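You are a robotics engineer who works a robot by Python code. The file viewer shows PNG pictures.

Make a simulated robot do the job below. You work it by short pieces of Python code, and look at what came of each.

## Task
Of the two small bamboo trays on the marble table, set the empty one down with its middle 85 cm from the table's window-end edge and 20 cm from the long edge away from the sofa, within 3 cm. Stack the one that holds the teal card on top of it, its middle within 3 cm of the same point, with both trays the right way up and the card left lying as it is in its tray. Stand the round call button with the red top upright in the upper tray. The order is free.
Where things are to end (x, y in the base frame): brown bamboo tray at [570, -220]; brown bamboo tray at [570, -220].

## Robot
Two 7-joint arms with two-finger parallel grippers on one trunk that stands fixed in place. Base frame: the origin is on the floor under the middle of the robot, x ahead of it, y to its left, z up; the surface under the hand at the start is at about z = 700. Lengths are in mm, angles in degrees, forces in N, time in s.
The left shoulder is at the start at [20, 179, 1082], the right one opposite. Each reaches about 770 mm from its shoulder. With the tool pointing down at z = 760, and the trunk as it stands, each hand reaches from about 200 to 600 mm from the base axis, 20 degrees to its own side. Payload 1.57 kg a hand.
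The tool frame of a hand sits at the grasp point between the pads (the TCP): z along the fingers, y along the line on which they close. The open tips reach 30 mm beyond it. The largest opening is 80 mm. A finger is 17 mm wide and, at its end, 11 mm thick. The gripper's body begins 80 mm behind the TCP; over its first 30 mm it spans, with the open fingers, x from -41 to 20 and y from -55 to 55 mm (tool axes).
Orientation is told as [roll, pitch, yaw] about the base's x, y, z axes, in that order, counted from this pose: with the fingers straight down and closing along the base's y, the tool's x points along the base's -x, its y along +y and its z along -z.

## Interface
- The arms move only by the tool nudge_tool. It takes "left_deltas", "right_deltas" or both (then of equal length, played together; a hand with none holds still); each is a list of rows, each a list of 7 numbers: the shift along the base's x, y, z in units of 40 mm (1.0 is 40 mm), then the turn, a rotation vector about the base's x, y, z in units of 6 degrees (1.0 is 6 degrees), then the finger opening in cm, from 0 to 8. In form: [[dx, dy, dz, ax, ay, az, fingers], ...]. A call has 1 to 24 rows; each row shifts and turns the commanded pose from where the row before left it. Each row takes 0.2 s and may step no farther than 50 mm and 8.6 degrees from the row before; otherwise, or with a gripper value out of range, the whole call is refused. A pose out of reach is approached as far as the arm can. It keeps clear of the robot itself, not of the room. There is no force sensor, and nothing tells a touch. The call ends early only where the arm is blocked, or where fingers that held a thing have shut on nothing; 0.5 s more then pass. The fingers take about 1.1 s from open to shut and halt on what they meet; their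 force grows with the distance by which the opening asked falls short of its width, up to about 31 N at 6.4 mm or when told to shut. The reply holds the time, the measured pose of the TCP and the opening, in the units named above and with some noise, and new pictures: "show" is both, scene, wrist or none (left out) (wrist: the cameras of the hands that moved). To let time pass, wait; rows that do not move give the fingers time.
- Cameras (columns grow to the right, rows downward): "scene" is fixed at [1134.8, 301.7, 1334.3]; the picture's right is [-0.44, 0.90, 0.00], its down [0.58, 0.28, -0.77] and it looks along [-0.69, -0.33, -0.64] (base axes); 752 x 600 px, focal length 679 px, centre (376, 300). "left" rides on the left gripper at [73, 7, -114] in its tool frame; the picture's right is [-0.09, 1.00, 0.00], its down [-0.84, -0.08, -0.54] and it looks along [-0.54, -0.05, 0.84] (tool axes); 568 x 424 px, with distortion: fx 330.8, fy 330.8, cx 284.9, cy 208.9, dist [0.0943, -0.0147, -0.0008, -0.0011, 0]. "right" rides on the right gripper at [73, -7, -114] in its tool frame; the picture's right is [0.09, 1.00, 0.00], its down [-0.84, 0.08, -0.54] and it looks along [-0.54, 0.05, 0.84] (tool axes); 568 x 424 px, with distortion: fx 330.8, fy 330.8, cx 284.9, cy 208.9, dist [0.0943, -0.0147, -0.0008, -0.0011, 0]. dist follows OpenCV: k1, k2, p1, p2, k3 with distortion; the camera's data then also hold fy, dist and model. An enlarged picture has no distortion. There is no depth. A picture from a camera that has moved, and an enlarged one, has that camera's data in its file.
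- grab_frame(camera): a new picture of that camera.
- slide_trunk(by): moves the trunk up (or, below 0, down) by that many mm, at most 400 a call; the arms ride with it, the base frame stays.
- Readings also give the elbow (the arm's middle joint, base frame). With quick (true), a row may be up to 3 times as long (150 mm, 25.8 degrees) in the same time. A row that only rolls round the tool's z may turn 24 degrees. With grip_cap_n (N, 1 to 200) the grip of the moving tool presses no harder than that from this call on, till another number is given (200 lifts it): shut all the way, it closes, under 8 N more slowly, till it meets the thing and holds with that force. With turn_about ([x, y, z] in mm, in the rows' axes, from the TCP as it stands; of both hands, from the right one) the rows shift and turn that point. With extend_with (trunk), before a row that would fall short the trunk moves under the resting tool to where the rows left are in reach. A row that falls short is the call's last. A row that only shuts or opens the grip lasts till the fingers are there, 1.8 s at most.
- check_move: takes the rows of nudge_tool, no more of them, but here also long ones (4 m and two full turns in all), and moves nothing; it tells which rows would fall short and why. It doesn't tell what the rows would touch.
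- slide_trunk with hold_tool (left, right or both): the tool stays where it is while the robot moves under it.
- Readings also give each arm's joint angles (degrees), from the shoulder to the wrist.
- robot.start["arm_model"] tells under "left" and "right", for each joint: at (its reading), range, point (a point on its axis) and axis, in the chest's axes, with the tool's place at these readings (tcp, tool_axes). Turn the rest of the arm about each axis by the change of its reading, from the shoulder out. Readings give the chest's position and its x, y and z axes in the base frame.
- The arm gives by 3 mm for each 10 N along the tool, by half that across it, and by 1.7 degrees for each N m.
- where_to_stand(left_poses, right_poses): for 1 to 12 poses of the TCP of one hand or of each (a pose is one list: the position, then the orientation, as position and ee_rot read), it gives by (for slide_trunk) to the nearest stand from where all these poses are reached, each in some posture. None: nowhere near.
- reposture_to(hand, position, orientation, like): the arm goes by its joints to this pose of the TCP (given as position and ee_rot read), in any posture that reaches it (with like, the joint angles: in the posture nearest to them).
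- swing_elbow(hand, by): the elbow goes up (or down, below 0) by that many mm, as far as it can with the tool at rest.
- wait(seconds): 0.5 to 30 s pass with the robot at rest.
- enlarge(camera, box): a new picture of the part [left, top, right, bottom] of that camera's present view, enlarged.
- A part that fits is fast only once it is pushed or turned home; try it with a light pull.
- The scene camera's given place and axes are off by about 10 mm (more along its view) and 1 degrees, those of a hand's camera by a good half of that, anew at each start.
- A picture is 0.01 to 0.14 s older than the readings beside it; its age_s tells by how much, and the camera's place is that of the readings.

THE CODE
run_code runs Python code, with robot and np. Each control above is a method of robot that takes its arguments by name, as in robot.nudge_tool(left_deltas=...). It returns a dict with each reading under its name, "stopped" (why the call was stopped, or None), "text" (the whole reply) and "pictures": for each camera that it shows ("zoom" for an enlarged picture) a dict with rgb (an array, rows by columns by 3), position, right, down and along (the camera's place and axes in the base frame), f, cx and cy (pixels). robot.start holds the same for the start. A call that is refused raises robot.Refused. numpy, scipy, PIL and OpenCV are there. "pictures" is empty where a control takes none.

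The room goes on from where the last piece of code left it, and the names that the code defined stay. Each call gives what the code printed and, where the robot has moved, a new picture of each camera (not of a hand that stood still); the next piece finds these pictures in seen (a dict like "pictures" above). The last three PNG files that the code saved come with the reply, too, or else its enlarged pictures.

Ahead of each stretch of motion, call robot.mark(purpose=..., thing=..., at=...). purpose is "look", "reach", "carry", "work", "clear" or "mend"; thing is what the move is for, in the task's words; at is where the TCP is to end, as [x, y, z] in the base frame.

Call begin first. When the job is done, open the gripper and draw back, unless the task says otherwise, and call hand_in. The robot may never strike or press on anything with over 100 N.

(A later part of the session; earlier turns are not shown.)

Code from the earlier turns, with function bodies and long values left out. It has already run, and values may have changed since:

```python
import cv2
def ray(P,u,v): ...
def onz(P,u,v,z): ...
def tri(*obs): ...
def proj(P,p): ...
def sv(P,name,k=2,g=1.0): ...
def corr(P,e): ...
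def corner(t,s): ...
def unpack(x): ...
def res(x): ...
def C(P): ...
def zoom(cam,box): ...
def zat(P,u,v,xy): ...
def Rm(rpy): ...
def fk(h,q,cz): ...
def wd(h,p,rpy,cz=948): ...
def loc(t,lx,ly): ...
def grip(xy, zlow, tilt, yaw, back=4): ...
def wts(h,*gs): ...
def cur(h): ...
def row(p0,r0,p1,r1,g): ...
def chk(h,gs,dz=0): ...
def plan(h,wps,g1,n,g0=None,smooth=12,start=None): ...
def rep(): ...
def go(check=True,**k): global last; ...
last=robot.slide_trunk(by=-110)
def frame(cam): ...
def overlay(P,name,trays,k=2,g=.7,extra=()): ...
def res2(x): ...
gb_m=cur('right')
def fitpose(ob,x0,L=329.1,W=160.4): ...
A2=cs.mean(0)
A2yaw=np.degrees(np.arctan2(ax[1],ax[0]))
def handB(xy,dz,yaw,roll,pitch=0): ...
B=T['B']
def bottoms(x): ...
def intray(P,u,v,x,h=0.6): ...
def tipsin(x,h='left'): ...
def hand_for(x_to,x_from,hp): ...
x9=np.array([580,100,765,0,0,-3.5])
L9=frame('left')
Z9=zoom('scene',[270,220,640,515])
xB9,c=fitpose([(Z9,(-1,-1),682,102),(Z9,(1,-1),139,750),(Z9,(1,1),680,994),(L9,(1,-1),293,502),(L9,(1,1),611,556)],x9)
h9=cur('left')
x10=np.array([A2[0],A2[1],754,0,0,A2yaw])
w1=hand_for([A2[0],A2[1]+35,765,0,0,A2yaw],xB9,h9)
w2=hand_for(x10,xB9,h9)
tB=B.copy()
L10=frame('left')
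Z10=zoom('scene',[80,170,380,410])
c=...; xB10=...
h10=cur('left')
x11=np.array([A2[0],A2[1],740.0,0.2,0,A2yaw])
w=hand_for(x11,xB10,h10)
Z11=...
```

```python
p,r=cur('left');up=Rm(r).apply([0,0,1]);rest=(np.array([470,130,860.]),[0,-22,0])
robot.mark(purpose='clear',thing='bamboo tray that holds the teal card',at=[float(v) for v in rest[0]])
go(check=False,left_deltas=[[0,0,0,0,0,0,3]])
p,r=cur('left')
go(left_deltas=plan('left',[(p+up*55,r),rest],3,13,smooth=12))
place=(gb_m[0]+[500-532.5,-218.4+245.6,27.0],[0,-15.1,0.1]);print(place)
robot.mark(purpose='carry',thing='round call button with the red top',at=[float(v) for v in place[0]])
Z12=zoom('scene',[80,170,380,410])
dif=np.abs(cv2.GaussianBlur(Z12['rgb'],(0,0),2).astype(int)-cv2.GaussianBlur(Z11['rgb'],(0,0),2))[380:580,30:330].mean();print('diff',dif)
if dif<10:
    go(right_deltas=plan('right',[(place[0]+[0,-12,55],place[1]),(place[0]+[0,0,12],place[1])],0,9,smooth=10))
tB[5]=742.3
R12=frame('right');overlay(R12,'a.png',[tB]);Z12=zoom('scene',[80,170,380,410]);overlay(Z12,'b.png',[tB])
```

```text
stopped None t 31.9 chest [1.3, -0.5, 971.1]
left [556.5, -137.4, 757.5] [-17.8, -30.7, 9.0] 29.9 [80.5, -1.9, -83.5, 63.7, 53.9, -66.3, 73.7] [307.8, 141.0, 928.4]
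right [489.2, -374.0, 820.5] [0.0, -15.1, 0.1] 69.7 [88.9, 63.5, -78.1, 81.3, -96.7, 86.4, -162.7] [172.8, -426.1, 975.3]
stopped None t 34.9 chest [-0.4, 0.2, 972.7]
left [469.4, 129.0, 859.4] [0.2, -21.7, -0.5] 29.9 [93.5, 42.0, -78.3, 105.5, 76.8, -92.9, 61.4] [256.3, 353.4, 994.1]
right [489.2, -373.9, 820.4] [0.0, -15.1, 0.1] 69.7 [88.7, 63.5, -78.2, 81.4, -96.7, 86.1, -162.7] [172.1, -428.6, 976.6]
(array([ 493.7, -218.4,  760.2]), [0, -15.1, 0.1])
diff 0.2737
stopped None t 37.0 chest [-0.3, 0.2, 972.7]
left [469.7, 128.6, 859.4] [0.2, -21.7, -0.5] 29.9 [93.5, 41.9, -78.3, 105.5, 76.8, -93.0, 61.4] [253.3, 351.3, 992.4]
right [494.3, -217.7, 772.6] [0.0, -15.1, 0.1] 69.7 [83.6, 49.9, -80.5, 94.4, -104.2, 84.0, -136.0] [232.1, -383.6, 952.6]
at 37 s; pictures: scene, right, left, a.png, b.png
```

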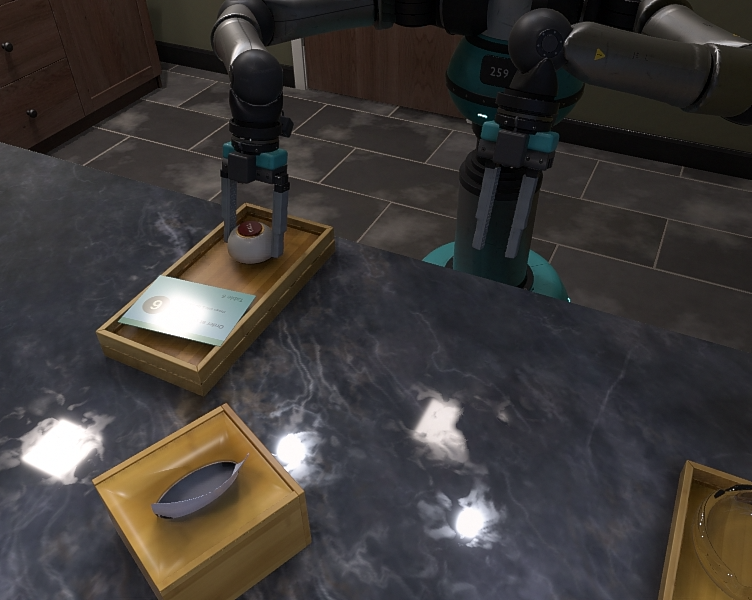

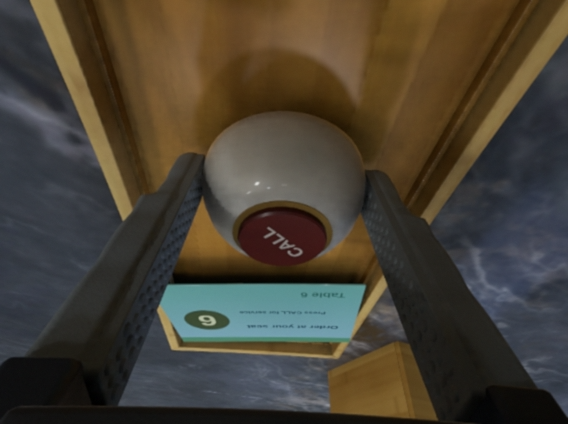

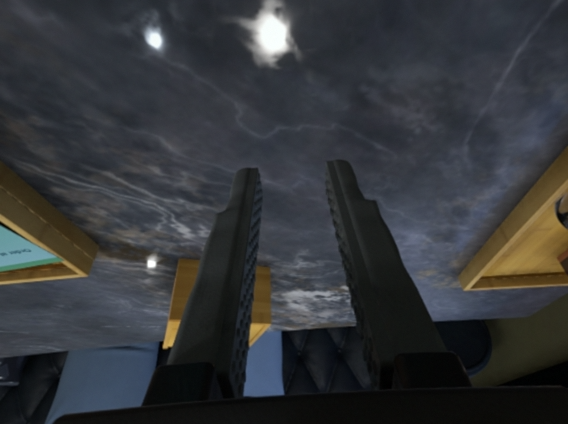

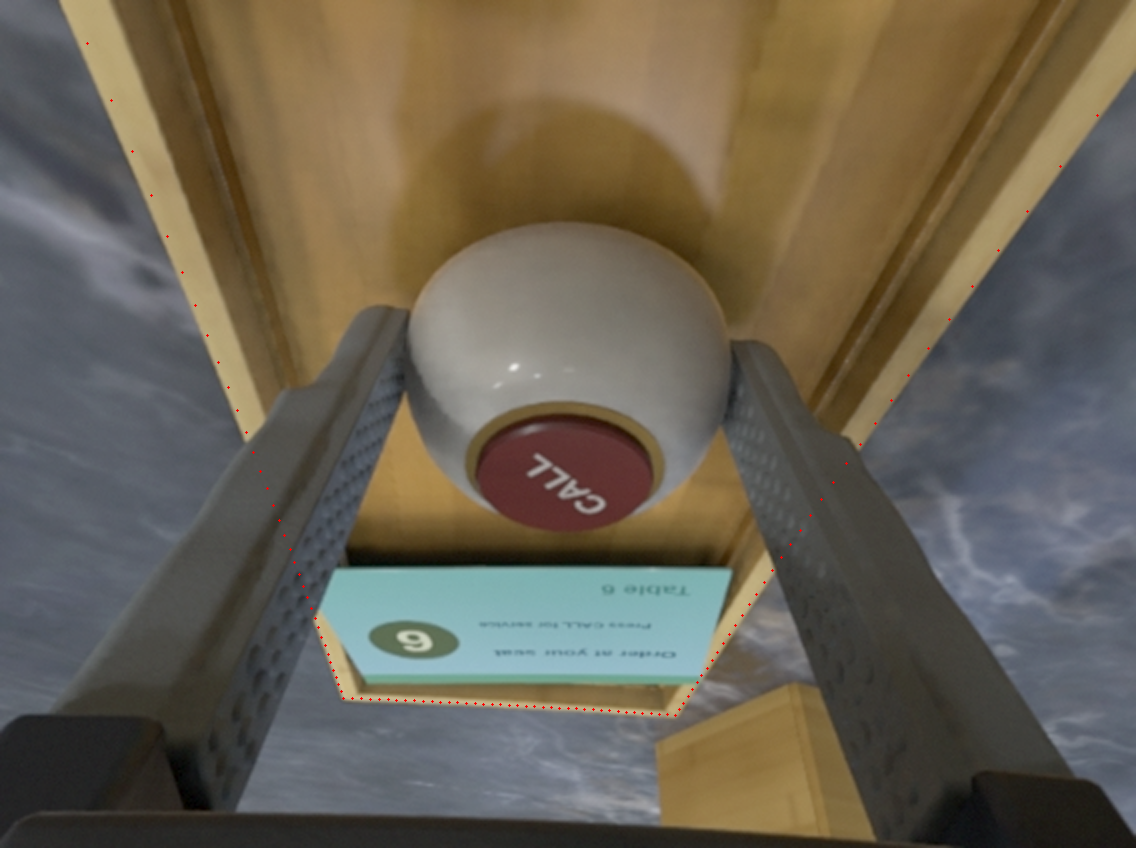

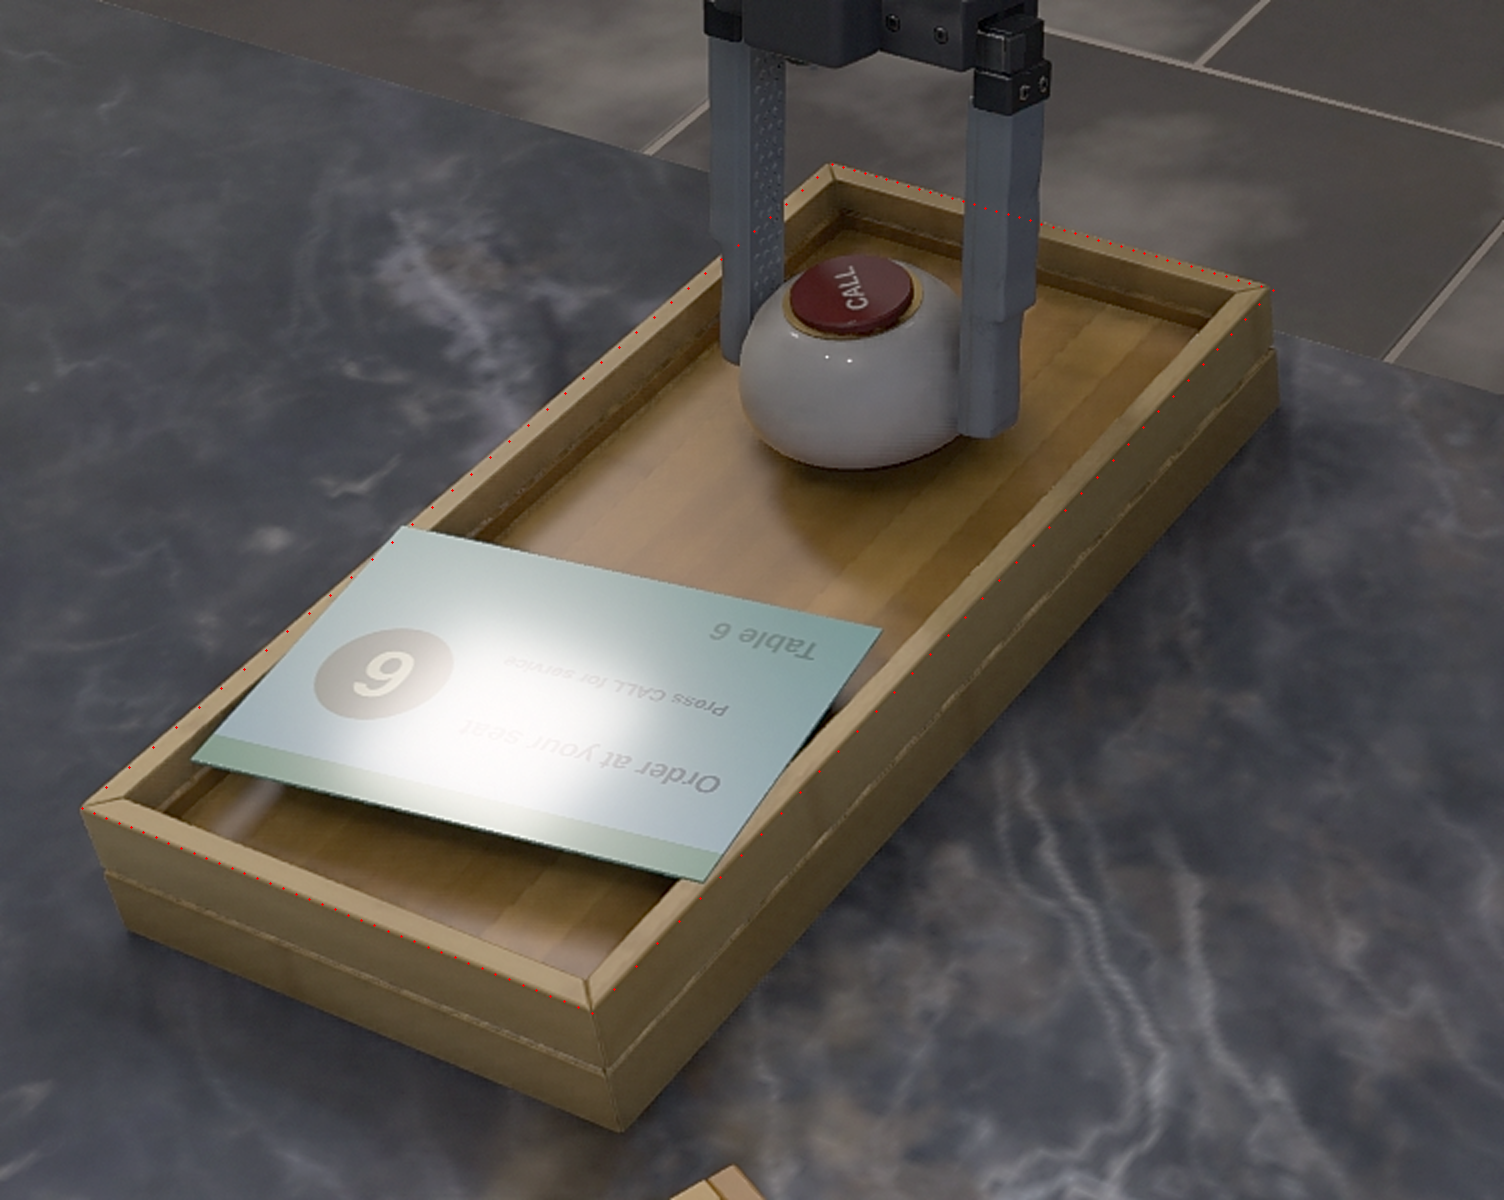

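```python
p,r=cur('right')
go(right_deltas=plan('right',[(np.r_[p[:2],759.7],r)],0,4))
sv(zoom('scene',[190,190,315,290]),'a.png',1,.7)
```

```text
stopped None t 38.0 chest [-0.4, 0.3, 972.8]
left [469.6, 128.8, 859.5] [0.1, -21.9, -0.4] 29.9 [93.5, 41.9, -78.3, 105.5, 76.7, -92.9, 61.4] [253.3, 351.3, 992.4]
right [495.5, -218.8, 762.2] [0.1, -15.3, 0.1] 69.7 [82.3, 50.1, -80.9, 94.6, -105.2, 82.5, -135.7] [228.2, -385.6, 948.9]
at 38 s; pictures: scene, right, a.png
```

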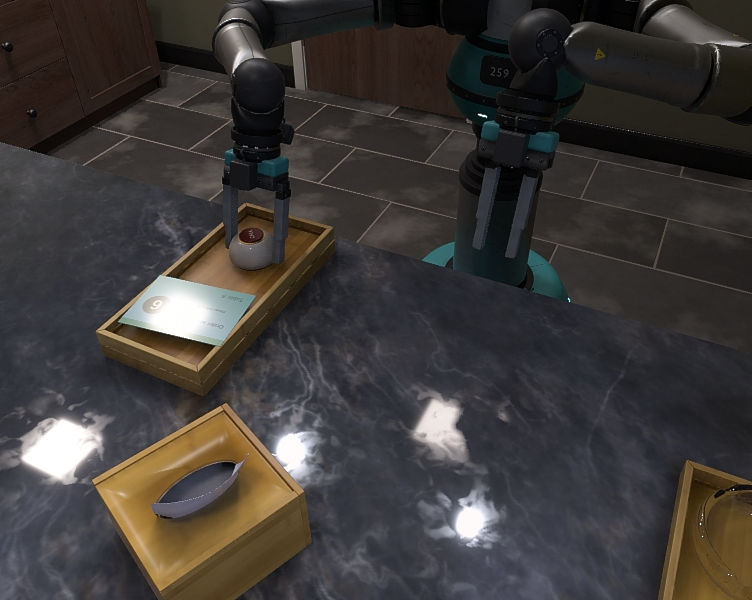

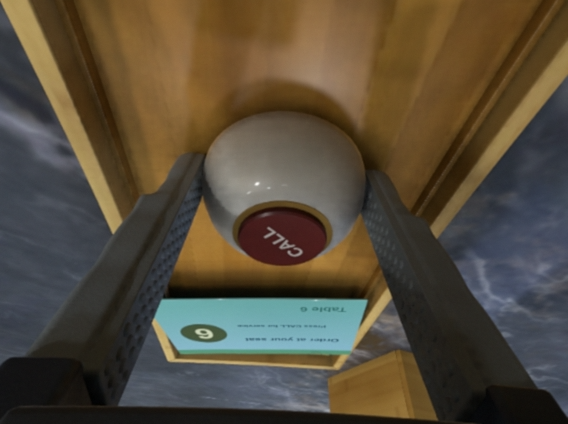

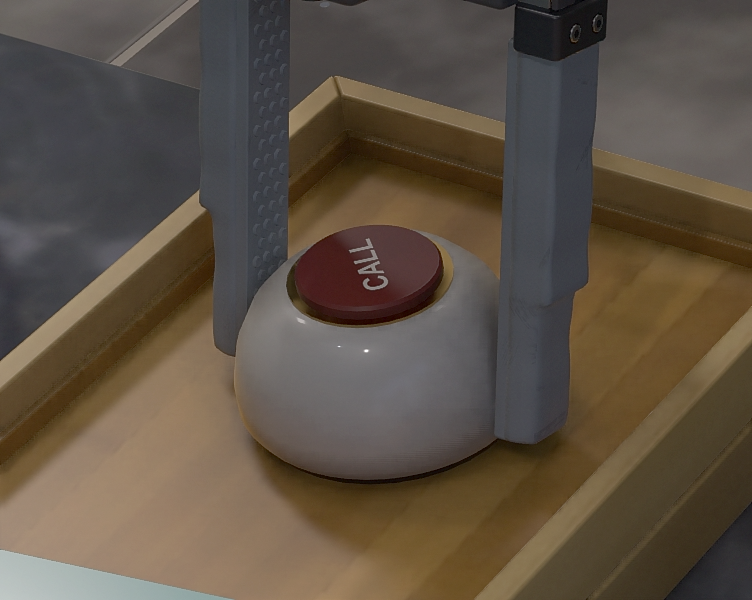

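```python
restR=(np.array([455,-270,880.]),[0,-12,0])
robot.mark(purpose='clear',thing='round call button with the red top',at=[float(v) for v in restR[0]])
go(check=False,right_deltas=[[0,0,0,0,0,0,8]])
p,r=cur('right')
if last['right_gripper_width']>78:
    go(right_deltas=plan('right',[(p+[-12,0,70],r),restR],8,8,smooth=10))
R13=frame('right');overlay(R13,'a.png',[tB]);Z13=zoom('scene',[80,170,380,410]);sv(Z13,'b.png',2,.7)
```

```text
stopped None t 38.6 chest [-0.5, 0.2, 972.7]
left [469.5, 128.7, 859.4] [0.1, -21.9, -0.4] 29.9 [93.5, 41.9, -78.3, 105.5, 76.7, -93.0, 61.4] [253.3, 351.3, 992.4]
right [496.1, -217.0, 758.1] [-0.1, -15.4, -0.5] 80.0 [82.1, 50.0, -81.0, 94.7, -105.6, 82.4, -135.1] [228.8, -386.1, 946.5]
stopped None t 40.6 chest [-0.4, 0.2, 972.7]
left [469.6, 128.7, 859.4] [0.3, -21.8, -0.4] 29.9 [93.5, 41.9, -78.3, 105.5, 76.7, -93.0, 61.4] [253.3, 351.3, 992.4]
right [453.1, -270.5, 881.1] [0.0, -11.8, 0.5] 80.0 [94.5, 57.6, -73.9, 95.9, -92.9, 100.2, -143.0] [198.5, -409.1, 997.4]
at 41 s; pictures: scene, right, a.png, b.png
```

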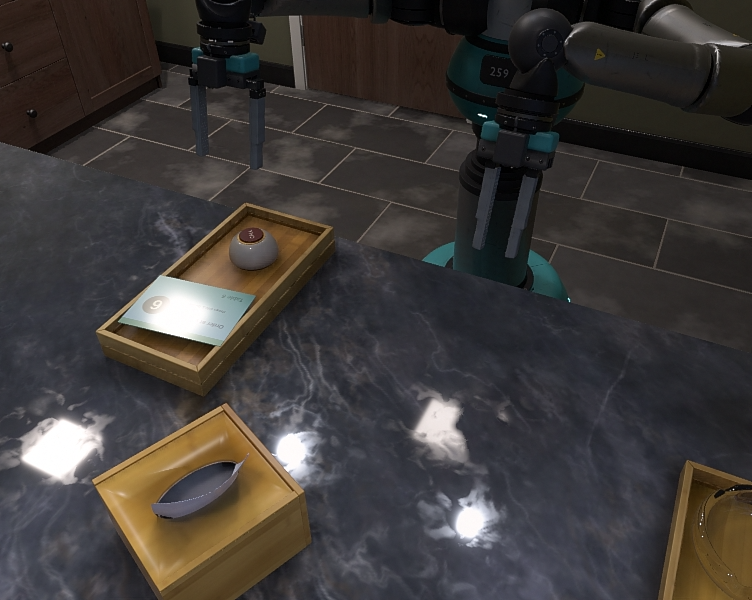

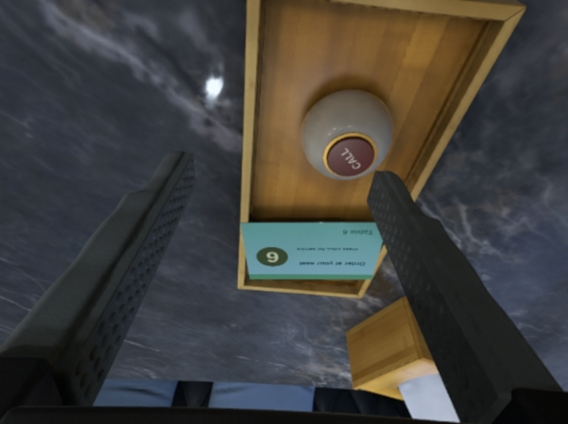

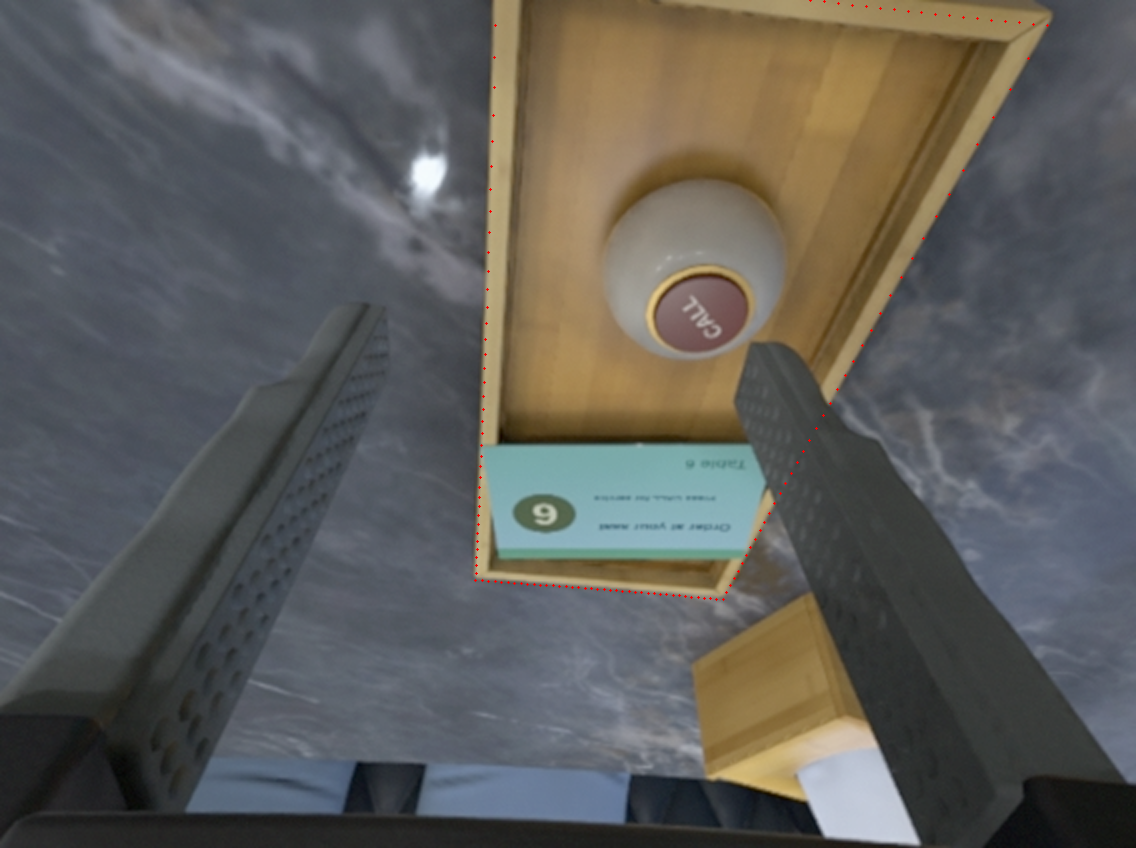

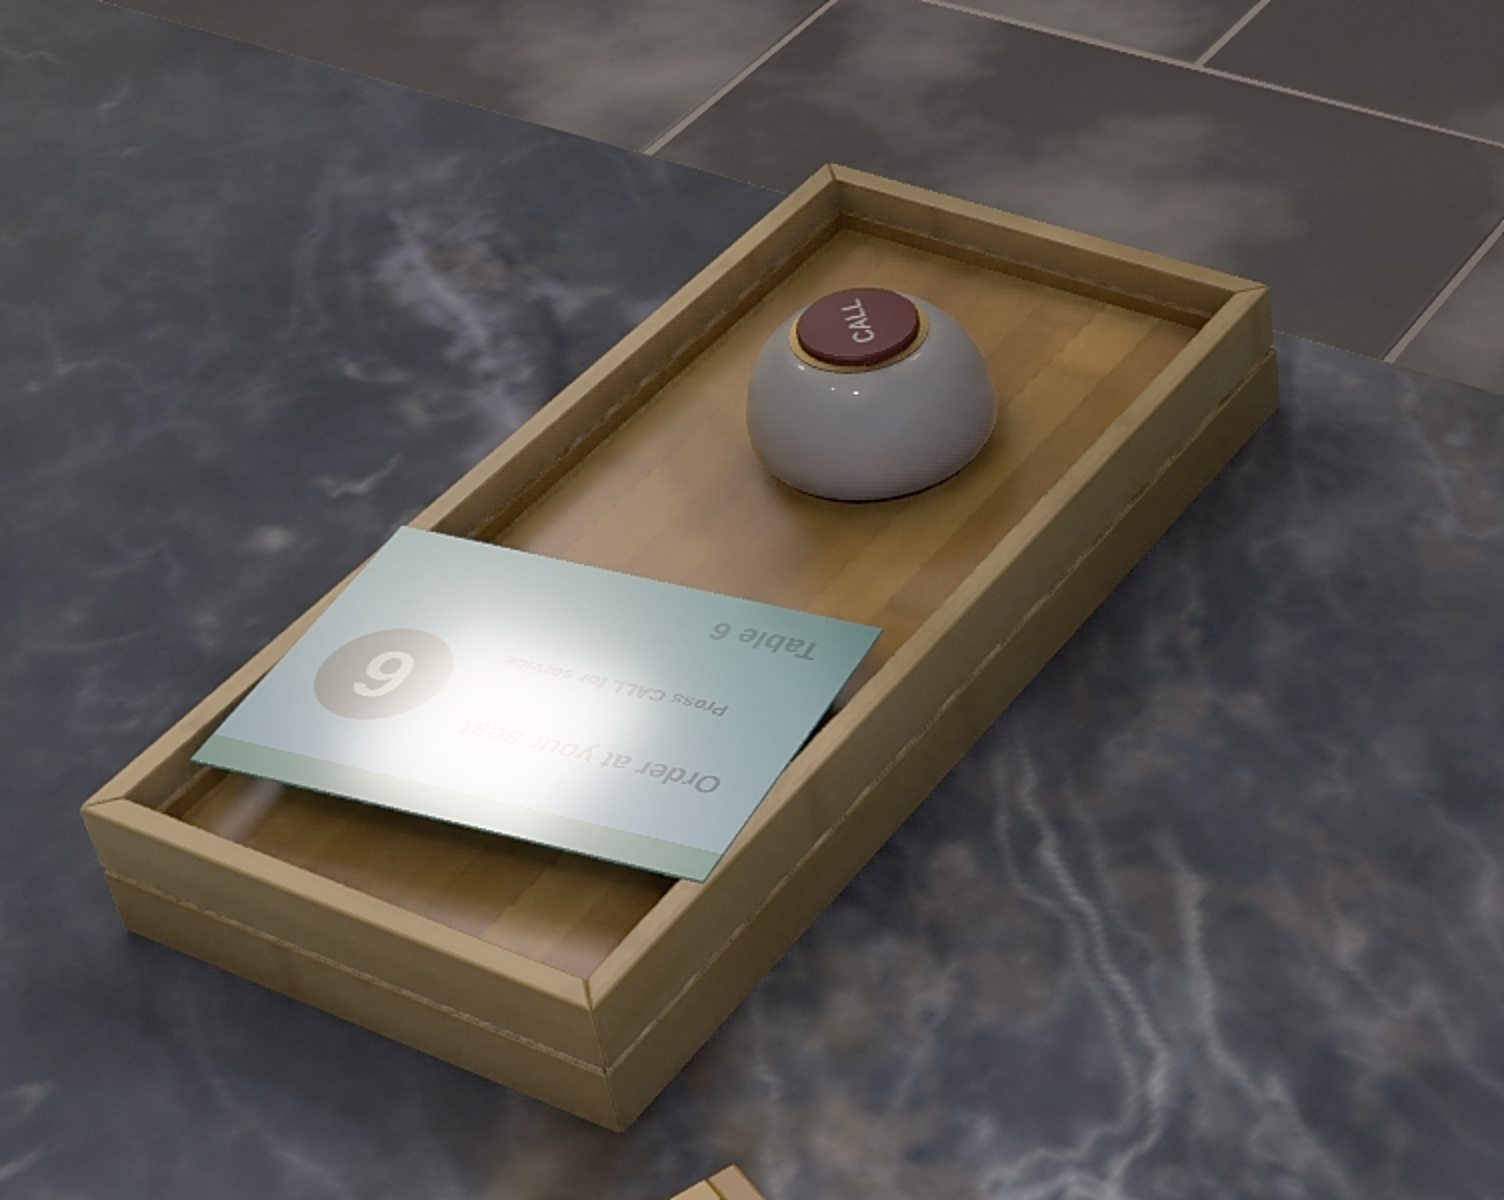

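```python
xF,c=fitpose([(Z13,(-1,-1),831,163),(Z13,(-1,1),1269,285),(Z13,(1,-1),80,808),(Z13,(1,1),591,1010),(R13,(1,-1),475,578),(R13,(1,1),724,597),(R13,(-1,1),1052,16)],x11);print(xF,c)
print('card',[intray(Z13,u,v,xF) for u,v in[(402,526),(882,628),(191,759),(705,882)]])
print('button',tri((C(Z13),858/2,323/2),(C(R13),701/2,315/2)))
print('edge',onz(C(Z13),645/2,153/2,700),onz(C(Z13),1385/2,360/2,700))
```

```text
[ 569.46 -220.02  742.02    0.34    0.18   -0.46] 9.23540525439793
card [array([ 40.78, -81.43,   0.6 ]), array([19.84, 64.34,  0.6 ]), array([139.41, -67.48,   0.6 ]), array([118.8 ,  79.29,   0.6 ])]
button (array([ 501.3, -218.1,  766.3]), [1.2, 1.2])
edge [ 374.85 -402.55  700.  ] [ 373.41 -118.06  700.  ]
at 41 s; pictures: none, as the robot has not moved
```

Request:
hand_in()

```text
Handed in.
```

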